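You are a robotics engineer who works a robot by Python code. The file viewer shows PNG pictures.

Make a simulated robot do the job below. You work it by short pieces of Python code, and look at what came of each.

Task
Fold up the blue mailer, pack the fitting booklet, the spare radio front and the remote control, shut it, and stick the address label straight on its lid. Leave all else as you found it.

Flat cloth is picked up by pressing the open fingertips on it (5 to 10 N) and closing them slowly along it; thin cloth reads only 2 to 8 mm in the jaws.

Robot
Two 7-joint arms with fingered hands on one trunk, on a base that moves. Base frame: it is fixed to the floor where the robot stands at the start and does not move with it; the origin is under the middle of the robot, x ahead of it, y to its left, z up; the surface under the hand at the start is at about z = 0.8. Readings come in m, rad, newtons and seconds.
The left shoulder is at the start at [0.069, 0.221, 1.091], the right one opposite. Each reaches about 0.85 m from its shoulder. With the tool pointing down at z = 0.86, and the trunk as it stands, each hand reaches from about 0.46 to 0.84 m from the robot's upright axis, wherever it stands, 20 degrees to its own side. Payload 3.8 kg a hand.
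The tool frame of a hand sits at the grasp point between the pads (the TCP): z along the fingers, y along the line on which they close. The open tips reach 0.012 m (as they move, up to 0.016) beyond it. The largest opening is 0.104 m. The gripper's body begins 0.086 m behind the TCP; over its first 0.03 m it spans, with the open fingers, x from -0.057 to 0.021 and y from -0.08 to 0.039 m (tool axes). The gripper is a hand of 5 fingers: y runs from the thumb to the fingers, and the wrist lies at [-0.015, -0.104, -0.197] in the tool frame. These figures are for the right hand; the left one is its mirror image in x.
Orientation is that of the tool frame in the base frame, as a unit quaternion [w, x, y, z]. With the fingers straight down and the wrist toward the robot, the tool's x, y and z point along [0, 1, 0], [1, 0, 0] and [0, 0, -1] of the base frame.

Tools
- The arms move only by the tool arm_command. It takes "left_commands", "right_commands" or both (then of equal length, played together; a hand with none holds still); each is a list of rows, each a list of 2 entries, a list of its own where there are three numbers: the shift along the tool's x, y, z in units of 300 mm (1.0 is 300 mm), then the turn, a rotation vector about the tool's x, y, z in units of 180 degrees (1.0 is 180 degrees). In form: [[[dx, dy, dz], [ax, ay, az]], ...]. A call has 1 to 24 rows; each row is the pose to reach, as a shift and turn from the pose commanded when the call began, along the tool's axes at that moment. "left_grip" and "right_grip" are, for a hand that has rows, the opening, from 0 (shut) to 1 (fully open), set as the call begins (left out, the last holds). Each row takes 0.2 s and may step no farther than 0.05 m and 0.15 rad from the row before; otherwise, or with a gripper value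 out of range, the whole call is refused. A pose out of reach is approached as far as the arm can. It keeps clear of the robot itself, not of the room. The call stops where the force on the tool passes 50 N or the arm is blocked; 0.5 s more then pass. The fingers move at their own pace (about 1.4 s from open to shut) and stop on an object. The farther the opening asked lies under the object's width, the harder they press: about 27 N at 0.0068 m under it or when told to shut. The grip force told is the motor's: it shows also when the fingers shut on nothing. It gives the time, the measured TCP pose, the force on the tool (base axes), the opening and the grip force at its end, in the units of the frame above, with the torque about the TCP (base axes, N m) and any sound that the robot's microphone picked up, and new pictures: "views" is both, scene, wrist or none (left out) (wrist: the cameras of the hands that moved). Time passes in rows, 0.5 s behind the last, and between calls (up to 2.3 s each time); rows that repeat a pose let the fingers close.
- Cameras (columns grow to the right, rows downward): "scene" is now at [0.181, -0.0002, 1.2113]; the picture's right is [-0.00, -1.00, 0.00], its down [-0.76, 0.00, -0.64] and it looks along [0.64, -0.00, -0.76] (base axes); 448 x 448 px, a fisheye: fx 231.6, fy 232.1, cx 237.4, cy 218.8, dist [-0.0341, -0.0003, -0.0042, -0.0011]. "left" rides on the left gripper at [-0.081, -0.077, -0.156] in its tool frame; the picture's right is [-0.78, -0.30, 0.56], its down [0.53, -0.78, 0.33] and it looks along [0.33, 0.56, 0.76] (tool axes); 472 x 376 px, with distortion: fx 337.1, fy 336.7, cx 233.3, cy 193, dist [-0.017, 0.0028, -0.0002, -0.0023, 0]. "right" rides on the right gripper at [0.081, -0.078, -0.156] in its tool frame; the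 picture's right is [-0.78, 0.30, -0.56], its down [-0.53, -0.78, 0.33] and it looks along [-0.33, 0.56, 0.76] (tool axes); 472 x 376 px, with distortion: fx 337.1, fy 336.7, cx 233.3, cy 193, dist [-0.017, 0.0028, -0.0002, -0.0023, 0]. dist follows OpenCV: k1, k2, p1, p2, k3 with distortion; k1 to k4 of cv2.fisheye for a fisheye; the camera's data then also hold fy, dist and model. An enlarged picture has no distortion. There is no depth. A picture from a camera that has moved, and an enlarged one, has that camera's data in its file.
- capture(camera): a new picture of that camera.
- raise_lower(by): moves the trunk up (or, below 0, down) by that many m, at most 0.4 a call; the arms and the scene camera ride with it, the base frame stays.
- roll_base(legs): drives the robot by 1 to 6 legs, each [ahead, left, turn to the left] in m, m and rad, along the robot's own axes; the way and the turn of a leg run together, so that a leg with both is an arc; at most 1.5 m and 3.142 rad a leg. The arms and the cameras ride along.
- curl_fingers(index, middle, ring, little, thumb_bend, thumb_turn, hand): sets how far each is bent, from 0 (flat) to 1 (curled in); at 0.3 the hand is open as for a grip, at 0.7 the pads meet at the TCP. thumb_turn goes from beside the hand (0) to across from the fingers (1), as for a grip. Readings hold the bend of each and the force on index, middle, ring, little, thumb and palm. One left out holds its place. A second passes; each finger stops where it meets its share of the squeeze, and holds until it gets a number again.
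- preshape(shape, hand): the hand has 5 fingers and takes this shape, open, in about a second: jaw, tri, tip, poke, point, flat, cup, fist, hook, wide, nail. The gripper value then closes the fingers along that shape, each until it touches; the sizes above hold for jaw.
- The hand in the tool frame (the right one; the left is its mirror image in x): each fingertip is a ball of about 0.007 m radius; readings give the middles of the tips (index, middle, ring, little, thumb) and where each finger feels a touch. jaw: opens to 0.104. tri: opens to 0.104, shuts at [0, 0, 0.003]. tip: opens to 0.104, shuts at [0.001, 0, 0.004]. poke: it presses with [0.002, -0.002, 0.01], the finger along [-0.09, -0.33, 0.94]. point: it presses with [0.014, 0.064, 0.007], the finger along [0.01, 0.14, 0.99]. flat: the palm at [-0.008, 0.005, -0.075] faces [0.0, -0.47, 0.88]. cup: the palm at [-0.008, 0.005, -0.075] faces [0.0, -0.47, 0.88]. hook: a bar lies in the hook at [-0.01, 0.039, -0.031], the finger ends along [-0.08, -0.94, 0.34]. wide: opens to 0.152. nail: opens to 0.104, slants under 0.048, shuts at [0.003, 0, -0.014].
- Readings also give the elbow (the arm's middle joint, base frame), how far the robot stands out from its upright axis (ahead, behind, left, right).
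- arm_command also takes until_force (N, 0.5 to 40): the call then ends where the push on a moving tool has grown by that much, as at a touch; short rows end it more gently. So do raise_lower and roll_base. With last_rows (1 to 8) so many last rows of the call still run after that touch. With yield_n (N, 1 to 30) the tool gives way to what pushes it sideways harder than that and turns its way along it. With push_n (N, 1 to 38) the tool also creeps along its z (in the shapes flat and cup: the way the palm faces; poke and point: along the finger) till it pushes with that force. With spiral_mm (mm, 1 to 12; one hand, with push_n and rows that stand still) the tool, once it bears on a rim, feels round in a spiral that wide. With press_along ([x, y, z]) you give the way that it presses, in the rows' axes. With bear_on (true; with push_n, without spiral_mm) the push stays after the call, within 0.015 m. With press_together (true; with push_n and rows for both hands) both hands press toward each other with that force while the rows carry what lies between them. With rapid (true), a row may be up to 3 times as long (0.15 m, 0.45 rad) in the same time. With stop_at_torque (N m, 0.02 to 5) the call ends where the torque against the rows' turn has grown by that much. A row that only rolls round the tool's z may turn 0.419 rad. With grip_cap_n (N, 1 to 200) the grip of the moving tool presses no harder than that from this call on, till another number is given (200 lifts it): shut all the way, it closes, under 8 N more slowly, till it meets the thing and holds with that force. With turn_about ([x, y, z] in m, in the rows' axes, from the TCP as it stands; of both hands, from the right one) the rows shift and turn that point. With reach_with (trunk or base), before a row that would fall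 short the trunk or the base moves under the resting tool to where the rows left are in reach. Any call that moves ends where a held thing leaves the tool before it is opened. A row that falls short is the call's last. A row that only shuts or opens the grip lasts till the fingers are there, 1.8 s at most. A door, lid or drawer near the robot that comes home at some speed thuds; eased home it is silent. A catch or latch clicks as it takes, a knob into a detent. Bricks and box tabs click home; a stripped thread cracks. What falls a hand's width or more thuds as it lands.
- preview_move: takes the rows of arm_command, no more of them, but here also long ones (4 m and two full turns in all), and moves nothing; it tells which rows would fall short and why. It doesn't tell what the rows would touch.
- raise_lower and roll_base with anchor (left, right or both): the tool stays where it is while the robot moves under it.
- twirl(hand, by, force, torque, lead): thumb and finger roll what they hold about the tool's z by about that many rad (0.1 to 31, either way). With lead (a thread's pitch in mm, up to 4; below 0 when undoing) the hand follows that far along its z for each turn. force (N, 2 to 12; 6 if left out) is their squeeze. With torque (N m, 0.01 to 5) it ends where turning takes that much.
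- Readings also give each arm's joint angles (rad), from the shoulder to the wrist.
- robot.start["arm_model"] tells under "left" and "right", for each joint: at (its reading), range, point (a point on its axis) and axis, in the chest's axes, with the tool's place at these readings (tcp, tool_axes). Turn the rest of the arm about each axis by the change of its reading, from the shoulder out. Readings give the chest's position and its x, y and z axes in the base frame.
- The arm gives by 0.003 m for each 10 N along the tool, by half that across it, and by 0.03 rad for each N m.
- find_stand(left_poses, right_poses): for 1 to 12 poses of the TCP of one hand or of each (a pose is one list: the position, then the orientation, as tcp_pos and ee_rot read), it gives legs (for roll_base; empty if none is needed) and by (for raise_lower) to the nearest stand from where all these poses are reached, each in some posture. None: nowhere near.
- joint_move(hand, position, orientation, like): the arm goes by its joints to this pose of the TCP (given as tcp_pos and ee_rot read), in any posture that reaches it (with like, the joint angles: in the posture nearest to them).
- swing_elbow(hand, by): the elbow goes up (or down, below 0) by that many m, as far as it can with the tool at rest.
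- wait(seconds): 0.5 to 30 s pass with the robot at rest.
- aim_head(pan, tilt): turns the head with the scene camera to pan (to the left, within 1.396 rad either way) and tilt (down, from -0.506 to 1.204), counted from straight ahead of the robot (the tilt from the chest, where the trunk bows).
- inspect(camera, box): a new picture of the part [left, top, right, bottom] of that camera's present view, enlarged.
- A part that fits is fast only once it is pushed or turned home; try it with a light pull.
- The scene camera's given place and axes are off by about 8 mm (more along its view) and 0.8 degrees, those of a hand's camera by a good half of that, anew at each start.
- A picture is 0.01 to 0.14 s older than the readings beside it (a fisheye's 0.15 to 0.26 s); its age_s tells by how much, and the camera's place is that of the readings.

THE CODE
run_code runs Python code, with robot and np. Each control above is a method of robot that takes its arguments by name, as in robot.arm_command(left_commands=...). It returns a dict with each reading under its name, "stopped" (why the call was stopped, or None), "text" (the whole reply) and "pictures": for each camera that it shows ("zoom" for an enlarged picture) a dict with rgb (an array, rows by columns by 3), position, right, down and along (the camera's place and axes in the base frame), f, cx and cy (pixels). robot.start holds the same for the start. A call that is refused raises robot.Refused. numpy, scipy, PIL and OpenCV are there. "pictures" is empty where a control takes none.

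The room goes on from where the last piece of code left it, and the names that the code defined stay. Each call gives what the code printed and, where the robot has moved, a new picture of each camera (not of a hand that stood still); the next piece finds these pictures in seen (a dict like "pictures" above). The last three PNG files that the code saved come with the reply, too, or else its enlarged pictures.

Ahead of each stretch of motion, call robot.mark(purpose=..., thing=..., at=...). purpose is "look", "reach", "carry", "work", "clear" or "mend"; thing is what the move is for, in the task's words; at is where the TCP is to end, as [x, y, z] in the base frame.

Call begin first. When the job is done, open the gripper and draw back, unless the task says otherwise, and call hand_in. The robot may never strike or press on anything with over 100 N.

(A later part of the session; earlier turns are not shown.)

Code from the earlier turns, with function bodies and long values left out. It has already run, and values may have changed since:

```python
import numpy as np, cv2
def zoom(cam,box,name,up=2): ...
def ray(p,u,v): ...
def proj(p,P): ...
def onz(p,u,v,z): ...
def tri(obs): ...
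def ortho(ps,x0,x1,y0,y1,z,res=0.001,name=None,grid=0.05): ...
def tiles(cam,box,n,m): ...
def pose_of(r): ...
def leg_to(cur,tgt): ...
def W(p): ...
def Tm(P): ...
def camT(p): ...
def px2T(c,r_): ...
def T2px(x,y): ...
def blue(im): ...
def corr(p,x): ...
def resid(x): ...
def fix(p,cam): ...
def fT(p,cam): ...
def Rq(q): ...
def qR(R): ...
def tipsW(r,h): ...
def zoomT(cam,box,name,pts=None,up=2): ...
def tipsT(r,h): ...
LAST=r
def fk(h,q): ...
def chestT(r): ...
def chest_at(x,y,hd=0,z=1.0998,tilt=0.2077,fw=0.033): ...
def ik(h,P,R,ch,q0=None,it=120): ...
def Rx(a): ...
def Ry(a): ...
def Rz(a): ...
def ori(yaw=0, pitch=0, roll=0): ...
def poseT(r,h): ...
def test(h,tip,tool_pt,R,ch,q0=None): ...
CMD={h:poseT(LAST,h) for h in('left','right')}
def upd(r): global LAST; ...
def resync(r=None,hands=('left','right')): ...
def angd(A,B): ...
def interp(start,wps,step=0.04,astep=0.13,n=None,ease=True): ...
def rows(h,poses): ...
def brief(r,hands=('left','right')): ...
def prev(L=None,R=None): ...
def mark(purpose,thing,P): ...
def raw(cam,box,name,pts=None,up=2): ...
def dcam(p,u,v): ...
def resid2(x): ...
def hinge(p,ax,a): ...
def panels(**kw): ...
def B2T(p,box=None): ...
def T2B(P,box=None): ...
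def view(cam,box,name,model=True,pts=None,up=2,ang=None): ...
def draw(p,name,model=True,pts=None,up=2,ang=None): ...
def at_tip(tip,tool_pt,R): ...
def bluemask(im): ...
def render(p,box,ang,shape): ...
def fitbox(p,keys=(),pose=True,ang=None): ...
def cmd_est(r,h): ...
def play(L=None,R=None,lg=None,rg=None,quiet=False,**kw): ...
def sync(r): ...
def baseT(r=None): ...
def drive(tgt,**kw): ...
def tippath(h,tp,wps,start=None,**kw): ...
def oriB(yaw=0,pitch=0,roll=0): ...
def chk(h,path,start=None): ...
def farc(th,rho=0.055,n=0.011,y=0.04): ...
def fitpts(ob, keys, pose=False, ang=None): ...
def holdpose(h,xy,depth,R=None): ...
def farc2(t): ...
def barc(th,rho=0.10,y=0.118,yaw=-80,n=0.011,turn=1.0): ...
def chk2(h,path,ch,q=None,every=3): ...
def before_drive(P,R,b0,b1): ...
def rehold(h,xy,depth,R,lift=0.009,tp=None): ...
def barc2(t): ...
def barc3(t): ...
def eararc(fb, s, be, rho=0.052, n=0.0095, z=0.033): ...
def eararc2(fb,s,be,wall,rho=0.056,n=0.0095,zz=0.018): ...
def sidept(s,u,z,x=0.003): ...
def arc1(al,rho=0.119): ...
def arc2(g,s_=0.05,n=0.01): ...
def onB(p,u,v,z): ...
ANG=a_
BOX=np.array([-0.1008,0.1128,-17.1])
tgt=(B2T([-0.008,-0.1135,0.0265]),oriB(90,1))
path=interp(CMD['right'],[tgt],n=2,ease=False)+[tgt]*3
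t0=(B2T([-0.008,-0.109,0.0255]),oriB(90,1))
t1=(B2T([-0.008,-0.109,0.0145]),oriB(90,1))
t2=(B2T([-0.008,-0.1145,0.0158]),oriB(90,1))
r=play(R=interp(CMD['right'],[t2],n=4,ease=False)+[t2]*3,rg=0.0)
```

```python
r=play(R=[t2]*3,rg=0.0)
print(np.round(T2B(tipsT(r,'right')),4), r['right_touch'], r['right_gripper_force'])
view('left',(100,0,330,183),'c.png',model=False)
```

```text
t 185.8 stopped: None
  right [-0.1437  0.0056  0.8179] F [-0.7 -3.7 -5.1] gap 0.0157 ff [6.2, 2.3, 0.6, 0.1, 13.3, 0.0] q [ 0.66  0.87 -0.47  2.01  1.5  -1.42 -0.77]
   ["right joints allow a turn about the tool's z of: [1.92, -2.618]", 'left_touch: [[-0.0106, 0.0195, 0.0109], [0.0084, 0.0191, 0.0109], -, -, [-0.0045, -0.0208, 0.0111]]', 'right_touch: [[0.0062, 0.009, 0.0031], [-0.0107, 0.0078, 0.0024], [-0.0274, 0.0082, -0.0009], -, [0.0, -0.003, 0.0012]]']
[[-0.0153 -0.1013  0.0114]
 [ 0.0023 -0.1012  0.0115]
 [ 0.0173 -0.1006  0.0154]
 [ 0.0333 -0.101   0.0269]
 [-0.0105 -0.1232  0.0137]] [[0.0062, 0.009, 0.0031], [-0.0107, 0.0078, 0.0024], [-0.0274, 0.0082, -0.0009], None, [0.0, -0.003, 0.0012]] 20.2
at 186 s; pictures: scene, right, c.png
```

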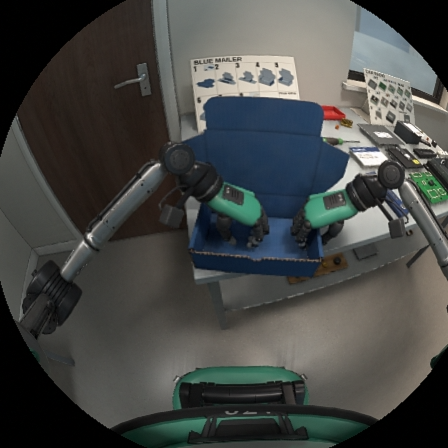

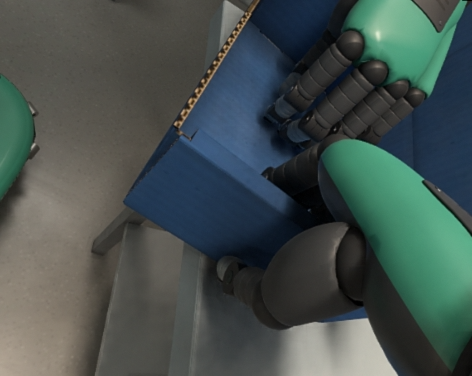

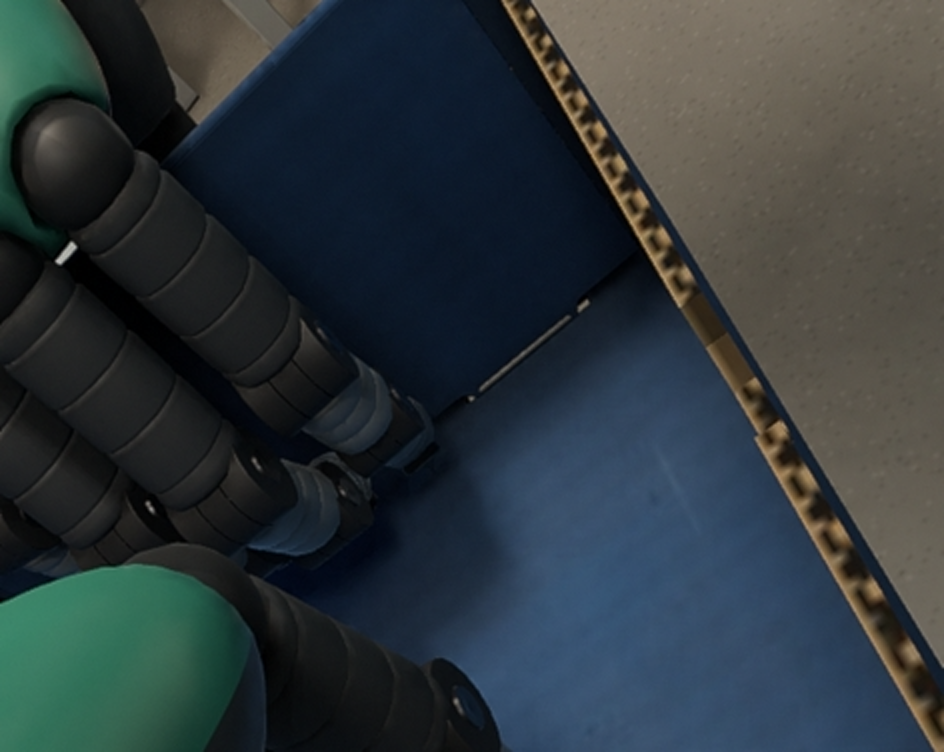

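```python
t3=(B2T([-0.009,-0.1165,0.0135]),oriB(90,1))
r=play(R=interp(CMD['right'],[t3],n=2,ease=False)+[t3]*3,rg=0.0)
print(np.round(T2B(tipsT(r,'right')),4), r['right_touch'], r['right_gripper_force'])
brief(r,('left',))
view('left',(100,0,330,183),'c.png',model=False)
```

```text
t 187.0 stopped: None
  right [-0.145   0.0041  0.8155] F [ 0.4  0.2 -4.5] gap 0.012 ff [8.4, 3.4, 0.8, 0.9, 13.0, 0.0] q [ 0.65  0.88 -0.47  2.01  1.5  -1.42 -0.77]
   ["right joints allow a turn about the tool's z of: [1.92, -2.618]", 'left_touch: [[-0.0096, 0.0207, 0.012], [0.007, 0.0192, 0.0124], -, -, [-0.0051, -0.0209, 0.0113]]', 'right_touch: [[0.0057, 0.0082, 0.0033], [-0.0111, 0.0081, 0.0025], [-0.0275, 0.0068, -0.0011], [-0.0433, 0.0074, -0.012], [0.0002, -0.0008, 0.0012]]']
[[-0.0161 -0.1032  0.0091]
 [ 0.0006 -0.1041  0.0092]
 [ 0.0172 -0.1038  0.013 ]
 [ 0.0328 -0.1047  0.0239]
 [-0.0115 -0.1226  0.0111]] [[0.0057, 0.0082, 0.0033], [-0.0111, 0.0081, 0.0025], [-0.0275, 0.0068, -0.0011], [-0.0433, 0.0074, -0.012], [0.0002, -0.0008, 0.0012]] 20.4
t 187.0 stopped: None
  left [-0.0996  0.1473  0.8131] F [-0.7  0.6 13.3] gap 0.0289 ff [2.9, 1.2, 0.1, 0.0, 9.8, 0.0] q [ 0.96  0.47 -0.82  1.8   1.33 -1.45 -0.71]
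   ["right joints allow a turn about the tool's z of: [1.92, -2.618]", 'left_touch: [[-0.0096, 0.0207, 0.012], [0.007, 0.0192, 0.0124], -, -, [-0.0051, -0.0209, 0.0113]]', 'right_touch: [[0.0057, 0.0082, 0.0033], [-0.0111, 0.0081, 0.0025], [-0.0275, 0.0068, -0.0011], [-0.0433, 0.0074, -0.012], [0.0002, -0.0008, 0.0012]]']
at 187 s; pictures: scene, right, c.png
```

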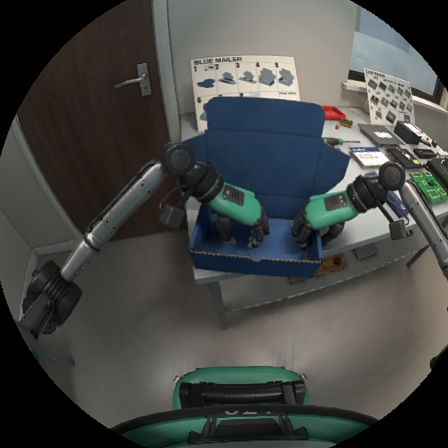

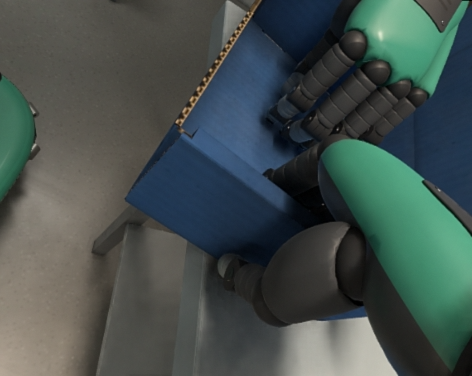

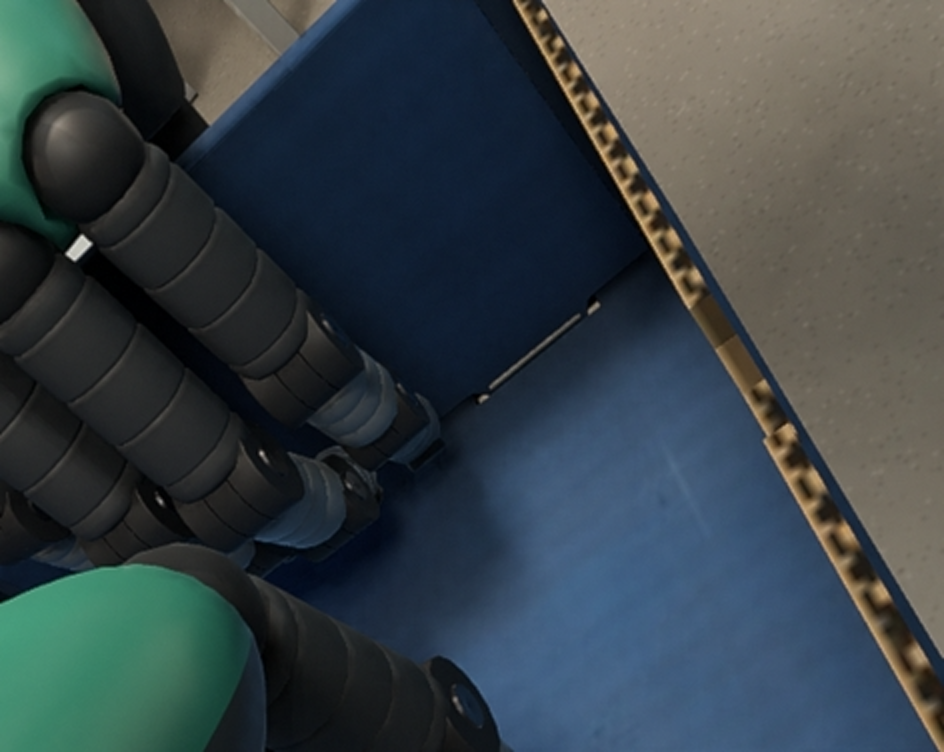

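```python
p=fT(robot.capture(camera='scene')['pictures']['scene'],'scene')
for u,v in((62,500),(30,560),(230,482),(360,462)):
    print(np.round(onz(p,u/2-.5,v/2-.5,0.0),3))
print(baseT())
pz=view('scene',(320,90,448,218),'a.png',model=False)
```

```text
[0.695 1.865 0.   ]
[0.394 2.023 0.   ]
[0.633 0.893 0.   ]
[0.623 0.401 0.   ]
[-0.5384  0.2392 -0.2032]
at 187 s; pictures: a.png
```

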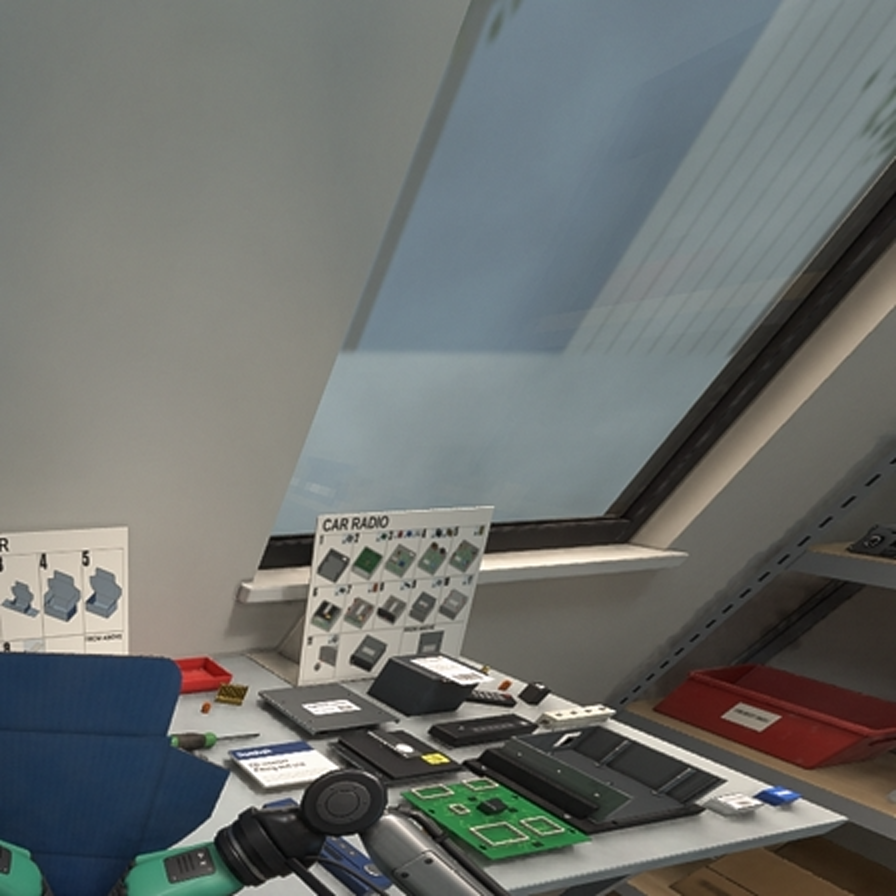

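```python
sync(LAST)
pl,Rl=poseT(LAST,'left')
b=baseT(); Rb=Rz(np.degrees(b[2]))
rest=np.array([b[0],b[1],0])+Rb@np.array([0.35,0.28,0.97])
up=(pl+[0,0,0.11],Rl)
Lp=interp(CMD['left'],[up,(rest,ori(np.degrees(b[2])-65,0))],step=0.035)
chk('left',Lp)
pr,Rr=poseT(LAST,'right')
print('pinch in box',T2B(pr))
NB=np.array([-0.035,0.07,1.5])
loc=T2B(pr); loc[2]=0.0120
tg=(B2T(loc,NB),Rz(NB[2]-BOX[2])@oriB(90,1))
r0=(B2T(loc),oriB(90,1))
Rp=[r0]*4+interp(r0,[tg],step=0.016,astep=0.05)
chk('right',Rp); print(len(Lp),len(Rp),tg[0],rest)
mark('carry','blue mailer',tg[0])
r=play(L=Lp,R=Rp)
print(r['right_gripper_force'],r['right_torque'])
```

```text
left 14 rows; max step 0.032 ang 0.059 ikerr 0.0002 q [ 0.17  1.05  0.55  2.31  1.8  -1.71 -0.45] elbow [-0.35  0.7   0.96] wrist [-0.15  0.55  1.17]
pinch in box [-0.0103 -0.1169  0.0123]
right 13 rows; max step 0.015 ang 0.042 ikerr 0.0001 q [ 1.07  0.6  -0.63  1.32  1.54 -1.7  -1.33] elbow [-0.35 -0.18  0.95] wrist [-0.02 -0.15  1.01]
14 13 [-0.0423 -0.0471  0.8152] [-0.1391  0.4428  0.97  ]
t 190.3 stopped: None
  left [-0.1389  0.4451  0.9701] F [-0.  -0.6  0.2] gap 0.031 ff [0.0, 0.0, 0.1, 0.1, 0.0, 0.0] q [ 0.2   1.04  0.53  2.3   1.8  -1.74 -0.44]
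  right [-0.0413 -0.0471  0.8144] F [ 0.  -0.9  0.9] gap 0.0098 ff [9.2, 3.9, 1.1, 0.2, 14.6, 0.0] q [ 1.06  0.6  -0.61  1.33  1.53 -1.7  -1.32]
   ["left joints allow a turn about the tool's z of: [1.396, -0.524]", "right joints allow a turn about the tool's z of: [2.618, -1.745]", 'right_touch: [[0.0063, 0.0091, 0.0045], [-0.0103, 0.0071, 0.0026], [-0.0272, 0.0056, -0.001], -, [0.0012, -0.0013, 0.0017]]']
20.3 [0.01, 0.03, 0.06]
at 190 s; pictures: scene, right, left
```

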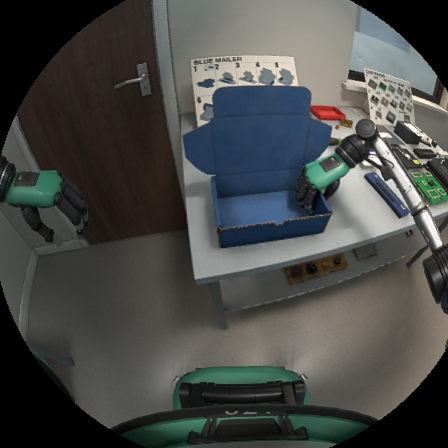

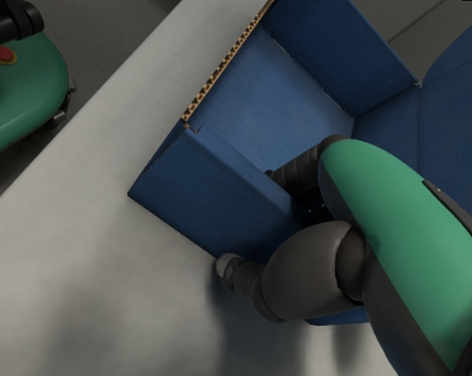

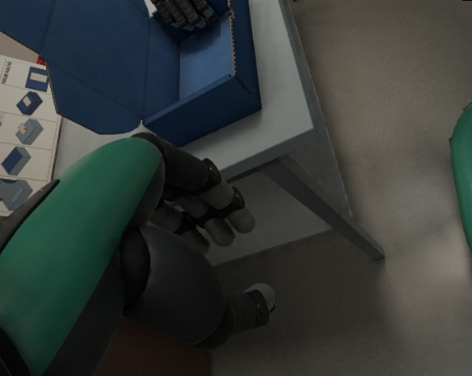

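```python
BOX=np.array([-0.035,0.07,1.0]); ANG.update(pr=90,ir=90,fr=90,br=90)
mark('clear','blue mailer',CMD['right'][0]+[0,0,0.11])
r=play(R=[CMD['right']]*3,rg=0.3)
print(r['text'])
pL=view('left',(60,0,300,190),'c.png',model=True)
```

```text
t 192.4 stopped: None
  right [-0.0413 -0.0471  0.814 ] F [ 0.1  0.1 -1.1] gap 0.0317 ff [0.0, 0.0, 0.0, 0.0, 0.0, 0.0] q [ 1.06  0.6  -0.62  1.32  1.53 -1.7  -1.32]
   ["right joints allow a turn about the tool's z of: [2.618, -1.745]", 'heard: click, click']
t: 192.4
left_tcp_pos: [0.5773, 1.0129, 0.9703]
left_ee_rot: [-0.006, 1.0, -0.02, -0.004]
left_ft_force: [0.7, 0.6, -0.2]
left_mean force: [0.04, 0.03, -0.05]
left_torque: [0.01, 0.0, 0.0]
left_finger_gap: 0.031
left_gripper_force: 0.2
left_shape: jaw
left_bend: [0.58, 0.58, 0.58, 0.58, 0.58, 1.0]
left_finger forces: [0.0, 0.0, 0.1, 0.0, 0.1, 0.0]
left_fingertips: [[-0.006, 0.0217, 0.0039], [0.0108, 0.0221, 0.0041], [0.0286, 0.023, 0.0007], [0.0428, 0.0244, -0.0114], [-0.0001, -0.024, 0.0028]]
left_joint angles: [0.199, 1.04, 0.531, 2.3, 1.801, -1.735, -0.442]
left_elbow: [0.442, 1.3089, 0.9532]
right_tcp_pos: [0.541, 0.5126, 0.814]
right_ee_rot: [0.001, 0.123, 0.992, 0.01]
right_ft_force: [0.1, 0.1, -1.1]
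right_mean force: [-0.13, 0.16, 0.4]
right_torque: [-0.02, 0.01, 0.0]
right_finger_gap: 0.0317
right_gripper_force: 0.0
right_shape: jaw
right_bend: [0.58, 0.58, 0.58, 0.58, 0.58, 1.0]
right_finger forces: [0.0, 0.0, 0.0, 0.0, 0.0, 0.0]
right_fingertips: [[0.0056, 0.0229, 0.0039], [-0.0119, 0.0228, 0.0044], [-0.027, 0.0224, -0.0009], [-0.0426, 0.0249, -0.0119], [-0.0003, -0.0234, 0.0026]]
right_joint angles: [1.065, 0.595, -0.616, 1.316, 1.534, -1.705, -1.323]
right_elbow: [0.2113, 0.4703, 0.9459]
right joints allow a turn about the tool's z of: [2.618, -1.745]
trunk travel left (down, up): [-0.175, 0.281]
robot x, y, heading: [0.1378, 0.9205, -0.472]
stands out: [0.639, 0.382, 0.557, 0.447]
chest position: [0.1651, 0.9112, 1.1001]
chest axes: [[0.8707, -0.4463, -0.2064], [0.4561, 0.8899, 0.0], [0.1837, -0.0941, 0.9785]]
head pan, tilt: [-0.002, 0.681]
heard: click, click
at 192 s; pictures: scene, right, c.png
```

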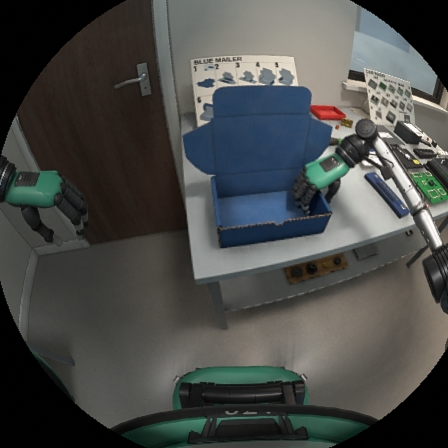

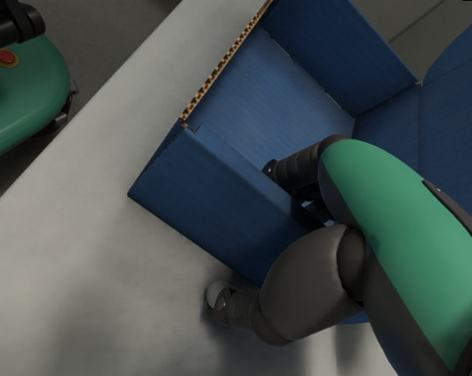

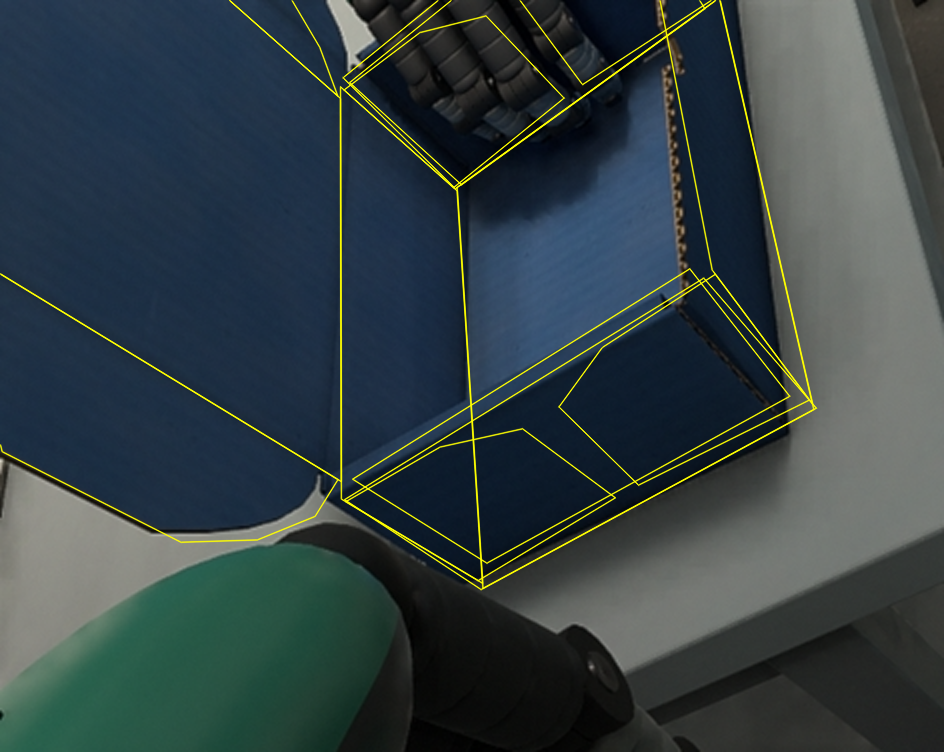

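```python
b=baseT(); hd=np.degrees(b[2]); Rb=Rz(hd); B0=np.array([b[0],b[1],0])
p0,R0=CMD['right']
hov=B0+Rb@np.array([0.45,-0.34,0.98])
Rp=interp(CMD['right'],[(p0+[0,0,0.095],R0),(p0+[-0.03,-0.05,0.15],ori(60,0)),(hov,ori(hd+5,0))],step=0.04,astep=0.14)
chk('right',Rp)
mark('reach','fitting booklet',[-0.05,-0.46,0.98])
r=play(R=Rp)
pS=view('scene',(330,135,430,235),'a.png',model=False)
pS0=view('scene',(170,70,350,250),'b.png',model=True)
```

```text
right 17 rows; max step 0.037 ang 0.129 ikerr 0.0003 q [ 0.25  1.24  0.39  2.23  1.26 -1.53  0.43] elbow [-0.54 -0.27  1.01] wrist [-0.27 -0.19  1.18]
t 196.3 stopped: None
  right [-0.1656 -0.1854  0.9801] F [ 0.4 -0.6 -0.9] gap 0.0317 ff [0.0, 0.0, 0.0, 0.1, 0.0, 0.0] q [ 0.22  1.27  0.42  2.23  1.28 -1.51  0.44]
   ["right joints allow a turn about the tool's z of: [2.618, -3.316]"]
at 196 s; pictures: scene, right, a.png, b.png
```

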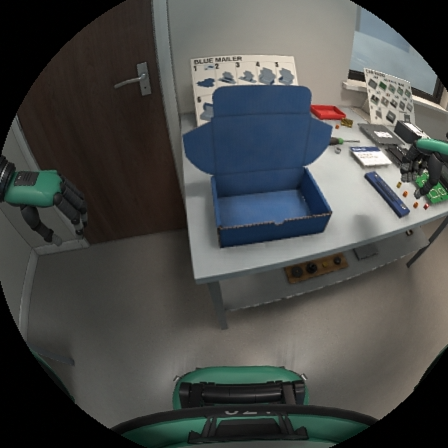

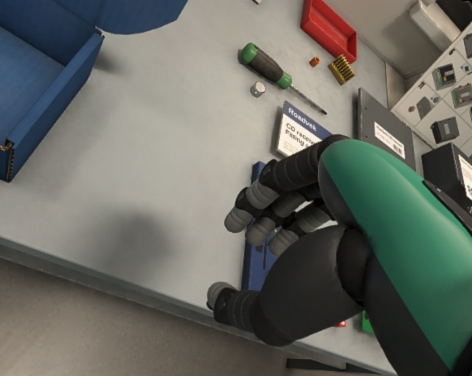

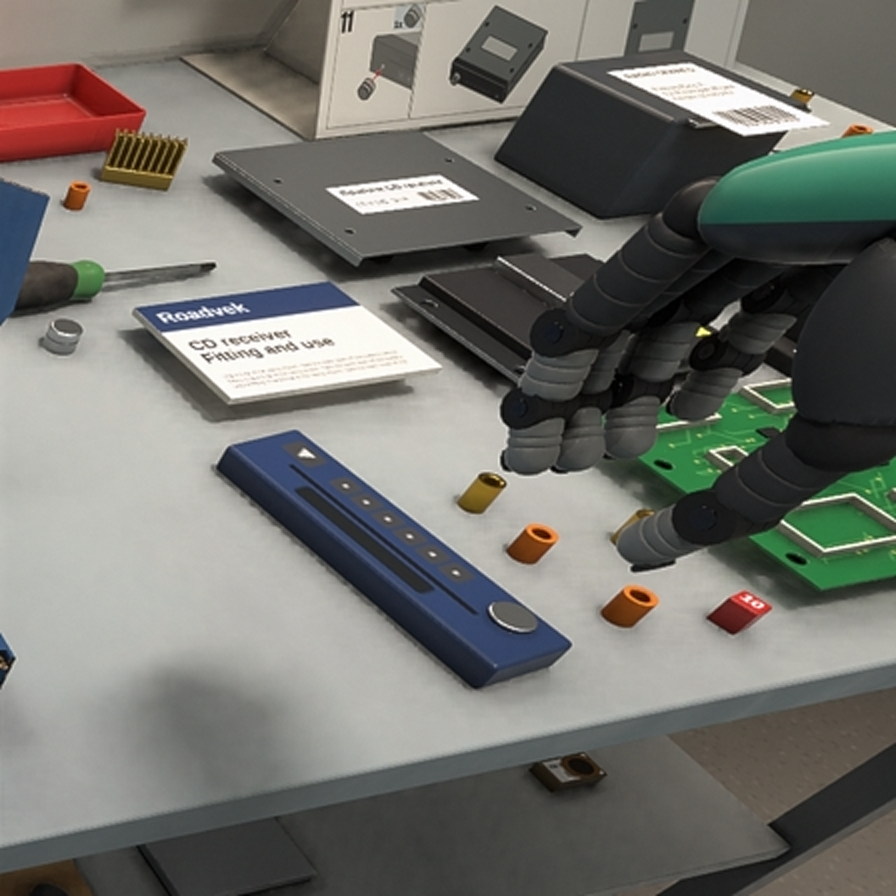

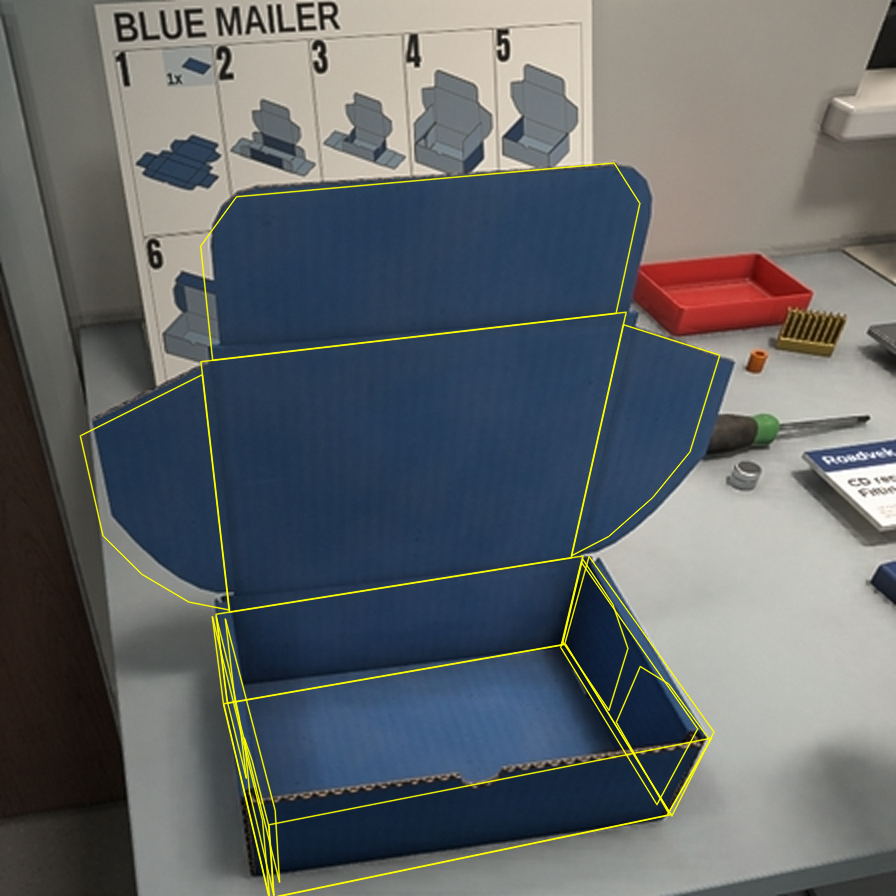

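```python
pR1=view('right',(235,70,365,174),'a.png',model=False)
pR2=view('right',(0,0,236,188),'b.png',model=True)
pL1=view('left',(0,0,472,376),'c.png',model=True)
```

```text
at 196 s; pictures: a.png, b.png, c.png
```

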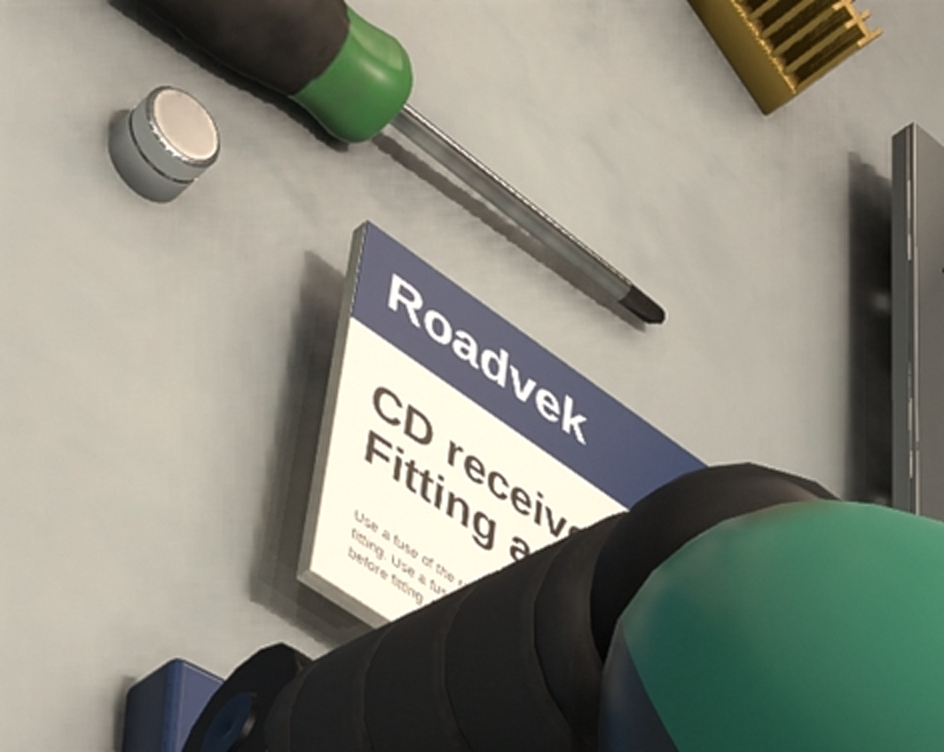

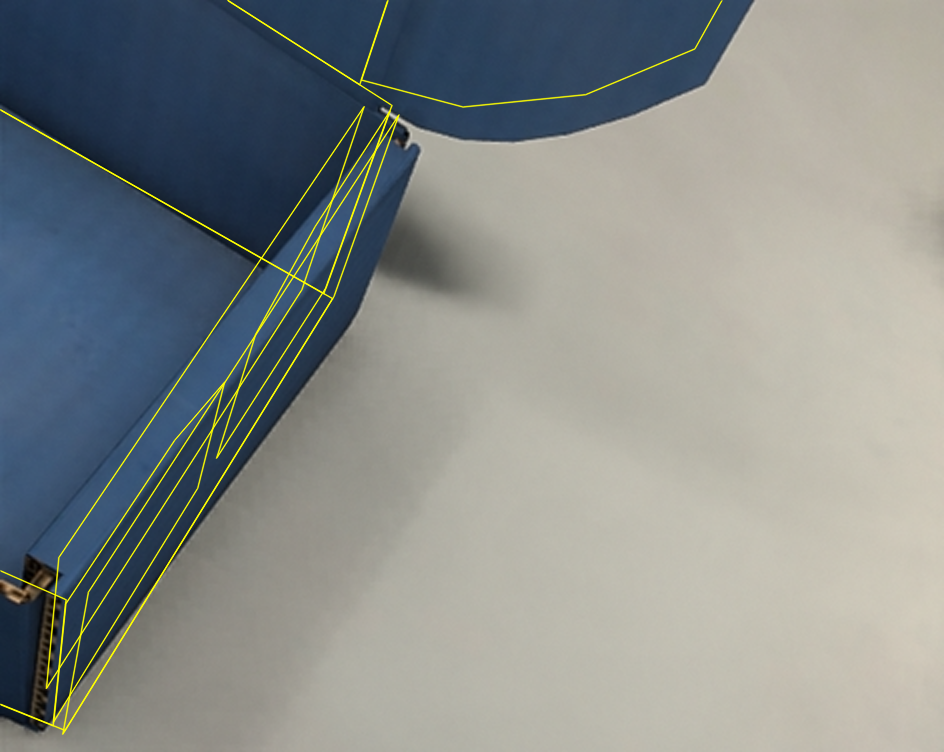

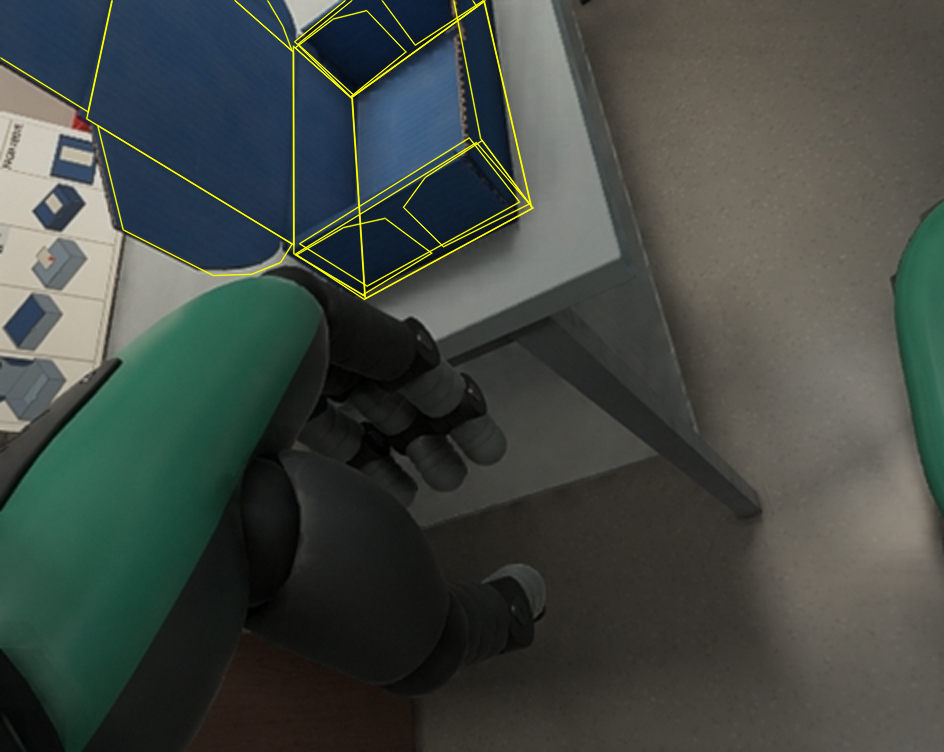

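```python
def tri2(obs): return tri([(p,u/2-.5,v/2-.5) for p,u,v in obs])
def on2(p,u,v,z): return onz(p,u/2-.5,v/2-.5,z)
A,e=tri2([(pS,133,310),(pR1,367,221)]); print(A,e)
Bq,e=tri2([(pS,229,401),(pR1,310,571)]); print(Bq,e)
print(tri2([(pS,66,328),(pR1,184,122)]), tri2([(pS,215,266),(pR1,664,318)]))
for z in (0.81,0.82,0.83):
    C=[on2(pS,u,v,z) for u,v in((133,310),(330,282),(440,367),(229,401))]
    print(z,np.round(C,4).tolist(),np.round([np.linalg.norm(C[i]-C[(i+1)%4]) for i in range(4)],4))
print('front',np.round([on2(pS,u,v,0.800) for u,v in((217,470),(477,688))],4), np.round([on2(pS,u,v,0.815) for u,v in((232,445),(300,431),(571,645),(497,668))],4))
for n,(p,u,v) in dict(FL=(pL1,519,221),FLs=(pS0,252,873),FRs=(pS0,668,820),FR=(pR2,40,730),BR=(pR2,355,320)).items(): print(n,np.round(on2(p,u,v,0.8005),4))
print(tri2([(pS0,92,418),(pL1,122,230)]))
```

```text
[ 0.1991 -0.3171  0.8184] [0.0004, 0.0004]
[ 0.0952 -0.318   0.8171] [0.0001, 0.0001]
(array([ 0.1945, -0.2668,  0.8147]), [0.0003, 0.0003]) (array([ 0.258 , -0.4258,  0.8053]), [0.0007, 0.0007])
0.81 [[0.2104, -0.328, 0.81], [0.212, -0.4826, 0.81], [0.1056, -0.481, 0.81], [0.1032, -0.3274, 0.81]] [0.1545 0.1065 0.1536 0.1072]
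0.82 [[0.1961, -0.3146, 0.82], [0.1978, -0.4653, 0.82], [0.0939, -0.4638, 0.82], [0.0916, -0.314, 0.82]] [0.1507 0.1038 0.1498 0.1045]
0.83 [[0.1819, -0.3012, 0.83], [0.1835, -0.448, 0.83], [0.0823, -0.4466, 0.83], [0.0801, -0.3006, 0.83]] [0.1469 0.1012 0.146  0.1018]
front [[ 0.0551 -0.2916  0.8   ]
 [-0.1239 -0.3133  0.8   ]] [[ 0.0585 -0.2958  0.815 ]
 [ 0.0614 -0.3433  0.815 ]
 [-0.1191 -0.36    0.815 ]
 [-0.1239 -0.3131  0.815 ]]
FL [-0.0999  0.1894  0.8005]
FLs [-0.0923  0.1928  0.8005]
FRs [-0.1093 -0.0476  0.8005]
FR [-0.1086 -0.0448  0.8005]
BR [ 0.0411 -0.0542  0.8005]
(array([0.056 , 0.2336, 0.9895]), [0.0033, 0.0033])
at 196 s; pictures: none, as the robot has not moved
```

```python
BOX=np.array([-0.028,0.0685,-3.2])
BK=np.array([0.147,-0.392,0.816])
mark('reach','fitting booklet',[-0.05,-0.29,0.98])
r=drive([-0.50,0.05,0.0]); brief(r)
pS1=view('scene',(285,110,405,230),'a.png',model=False,pts=[[0.199,-0.317,0.818],[0.2005,-0.469,0.818],[0.096,-0.467,0.818],[0.094,-0.317,0.818]])
pR3=view('right',(150,20,400,220),'b.png',model=False,pts=[[0.199,-0.317,0.818],[0.2005,-0.469,0.818],[0.096,-0.467,0.818],[0.094,-0.317,0.818]])
pS2=view('scene',(140,70,330,260),'c.png',model=True)
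```

```text
base [-0.5004  0.0553 -0.0012] None
t 198.2 stopped: None
  left [-0.1482  0.3303  0.971 ] F [ 0.6  0.1 -0.2] gap 0.031 ff [0.1, 0.1, 0.0, 0.0, 0.0, 0.0] q [ 0.2   1.04  0.53  2.3   1.8  -1.74 -0.44]
  right [-0.0481 -0.294   0.9802] F [1.  0.5 0.2] gap 0.0317 ff [0.0, 0.0, 0.0, 0.1, 0.1, 0.0] q [ 0.22  1.27  0.42  2.22  1.28 -1.51  0.44]
at 198 s; pictures: scene, right, left, a.png, b.png, c.png
```

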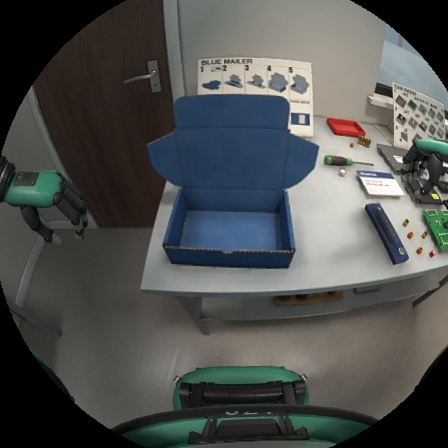

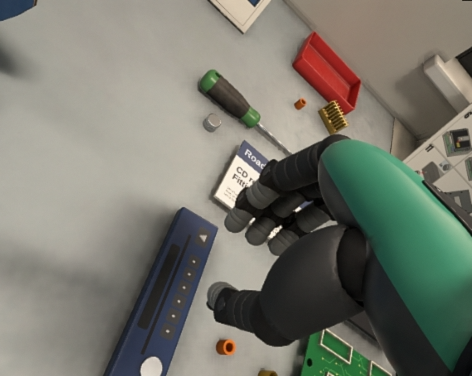

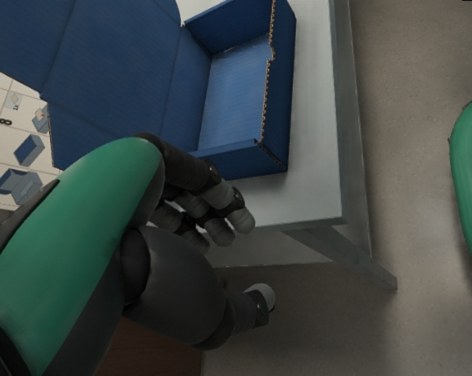

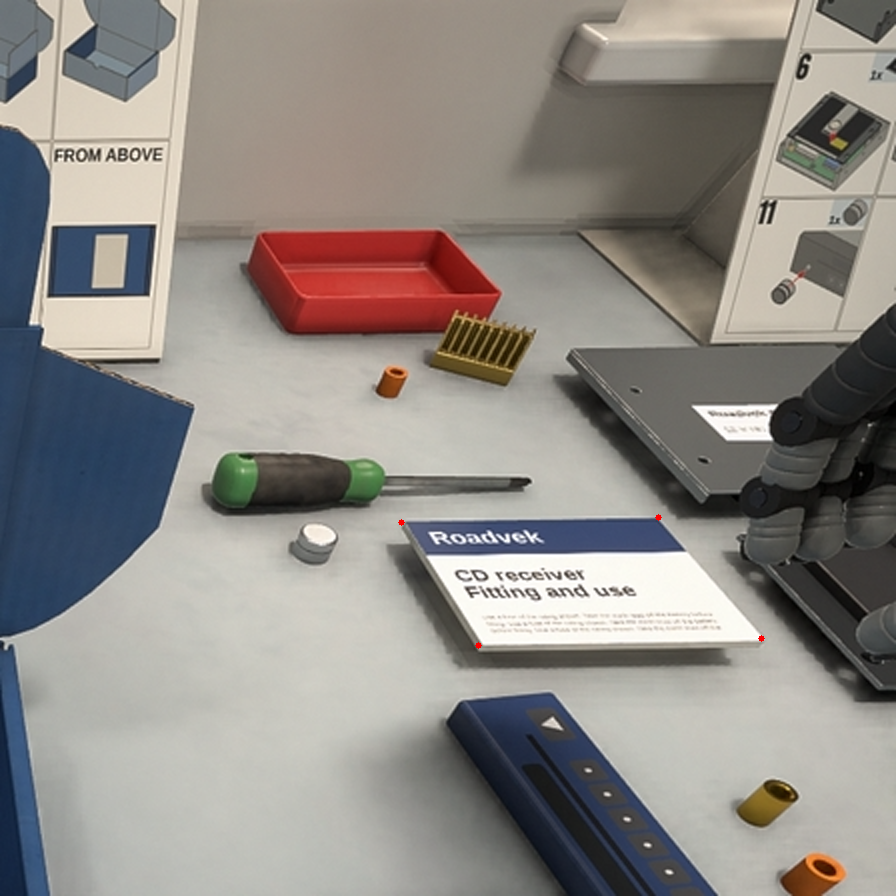

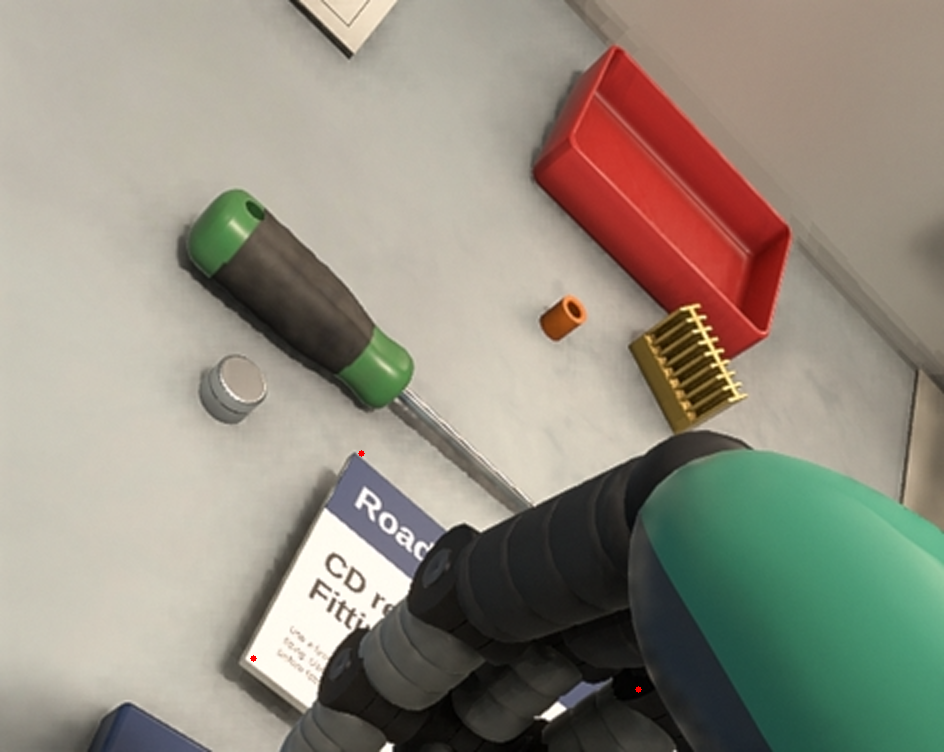

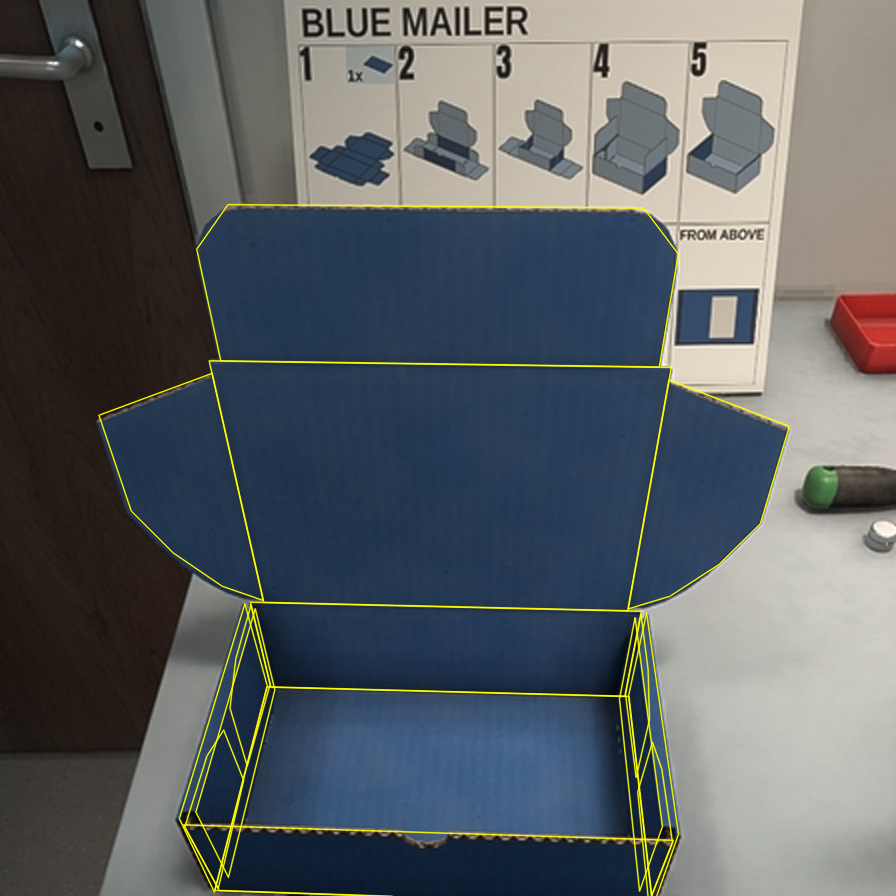

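```python
print(tri2([(pS1,402,521),(pR3,356,452)]),tri2([(pS1,480,647),(pR3,246,657)]))
print(tri2([(pR1,367,221),(pR3,356,452)]),tri2([(pR1,310,571),(pR3,246,657)]))
print(tri2([(pS,133,310),(pR1,367,221),(pS1,402,521),(pR3,356,452)]),tri2([(pS,229,401),(pR1,310,571),(pS1,480,647),(pR3,246,657)]))
print(tri2([(pS,330,282),(pS1,659,518)]),tri2([(pS,440,367),(pS1,763,641)]))
pR4=view('right',(80,190,320,376),'b.png',model=False)
pS3=view('scene',(345,180,448,283),'a.png',model=False)
```

```text
(array([ 0.1933, -0.3132,  0.823 ]), [0.0005, 0.0005]) (array([ 0.0888, -0.313 ,  0.8226]), [0.0005, 0.0005])
(array([ 0.1902, -0.3125,  0.8254]), [0.0001, 0.0001]) (array([ 0.087 , -0.3121,  0.8254]), [0.0002, 0.0002])
(array([ 0.1954, -0.3144,  0.8211]), [0.0008, 0.0009, 0.0007, 0.0007]) (array([ 0.0907, -0.3141,  0.8209]), [0.0009, 0.001, 0.0008, 0.0007])
(array([ 0.2041, -0.4733,  0.8152]), [0.0003, 0.0003]) (array([ 0.0975, -0.4701,  0.816 ]), [0.0008, 0.0008])
at 198 s; pictures: b.png, a.png
```

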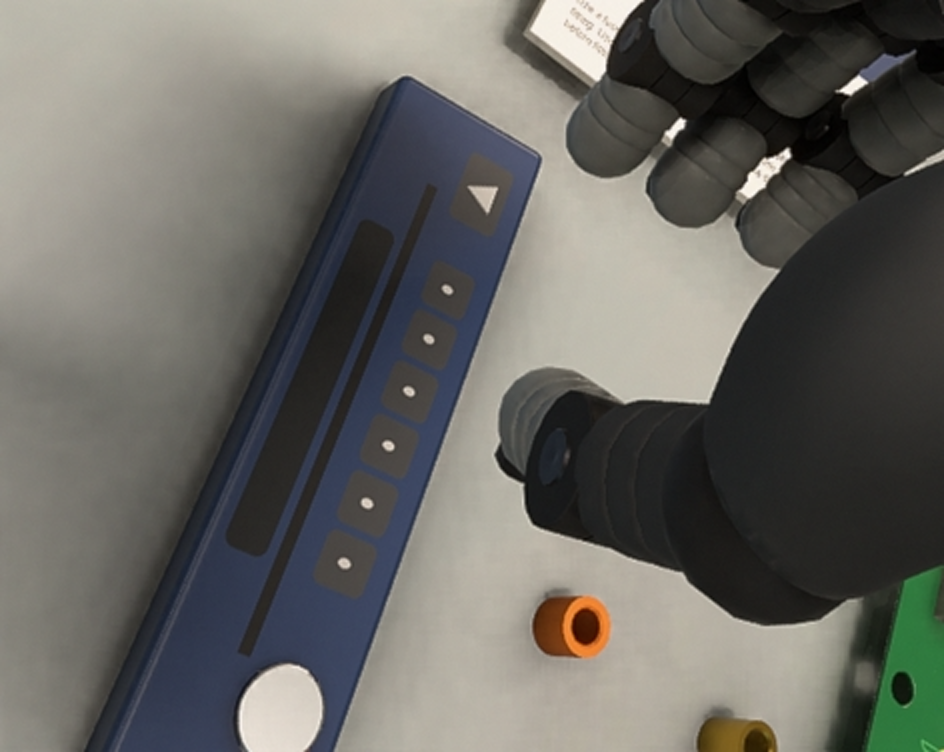

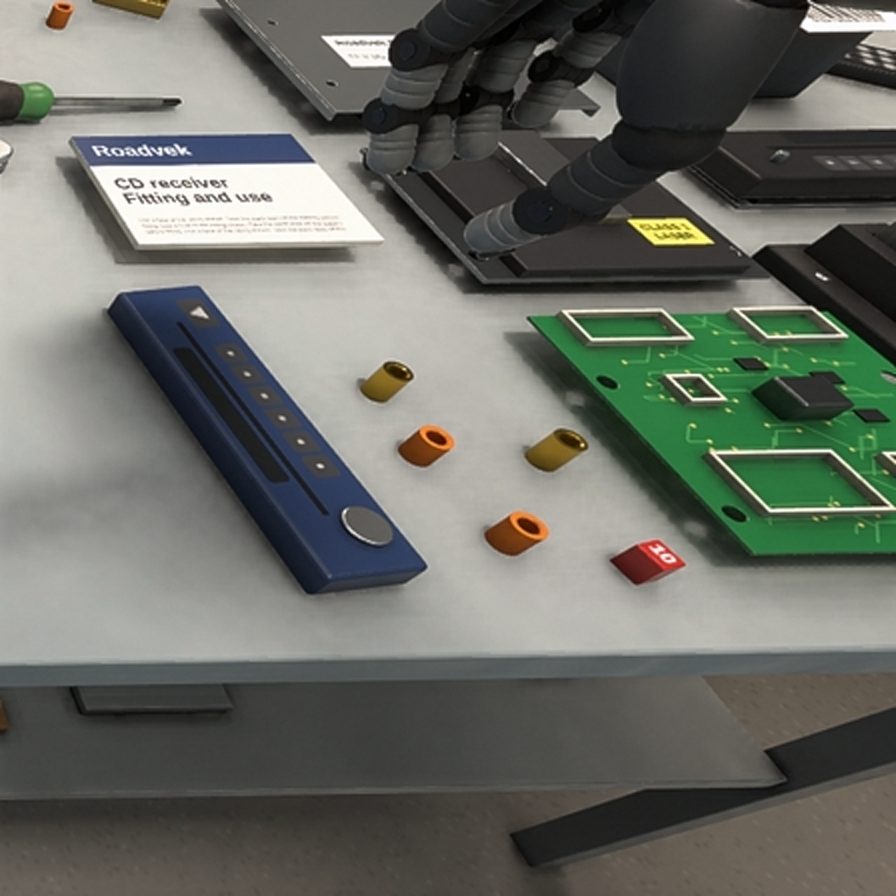

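```python
BK=np.array([0.1435,-0.390,0.818])
mark('reach','fitting booklet',BK+[0,0.003,0])
r=robot.preshape(shape='wide',hand='right'); upd(r)
pre=(BK+[0,0.003,0.045],ori(0.3,0))
Rp=interp(CMD['right'],[(BK+[-0.03,0.015,0.10],ori(1,0)),pre],step=0.035)
chk('right',Rp)
r=play(R=Rp,rg=0.84)
print(r['right_fingertips'])
pR5=view('right',(100,60,400,300),'b.png',model=False,pts=[[0.1955,-0.3144,0.820],[0.091,-0.3141,0.820],[0.092,-0.465,0.820],[0.197,-0.466,0.820]])
pS4=view('scene',(335,130,435,230),'a.png',model=False)
```

```text
right 9 rows; max step 0.033 ang 0.011 ikerr 0.0003 q [ 1.02  0.93 -0.46  1.32  0.98 -1.22  0.05] elbow [-0.28 -0.4   0.98] wrist [ 0.04 -0.4   1.06]
t 201.5 stopped: None
  right [ 0.1435 -0.3854  0.8643] F [ 0.4  0.3 -0.4] gap 0.1283 ff [0.0, 0.0, 0.0, 0.1, 0.0, 0.0] q [ 1.02  0.92 -0.45  1.32  0.98 -1.22  0.05]
   ["right joints allow a turn about the tool's z of: [1.92, -0.873]"]
[[0.0057, 0.0698, -0.0042], [-0.0106, 0.0712, -0.0041], [-0.0269, 0.0716, -0.0066], [-0.0424, 0.0678, -0.0282], [-0.0005, -0.0706, -0.005]]
at 201 s; pictures: scene, right, b.png, a.png
```

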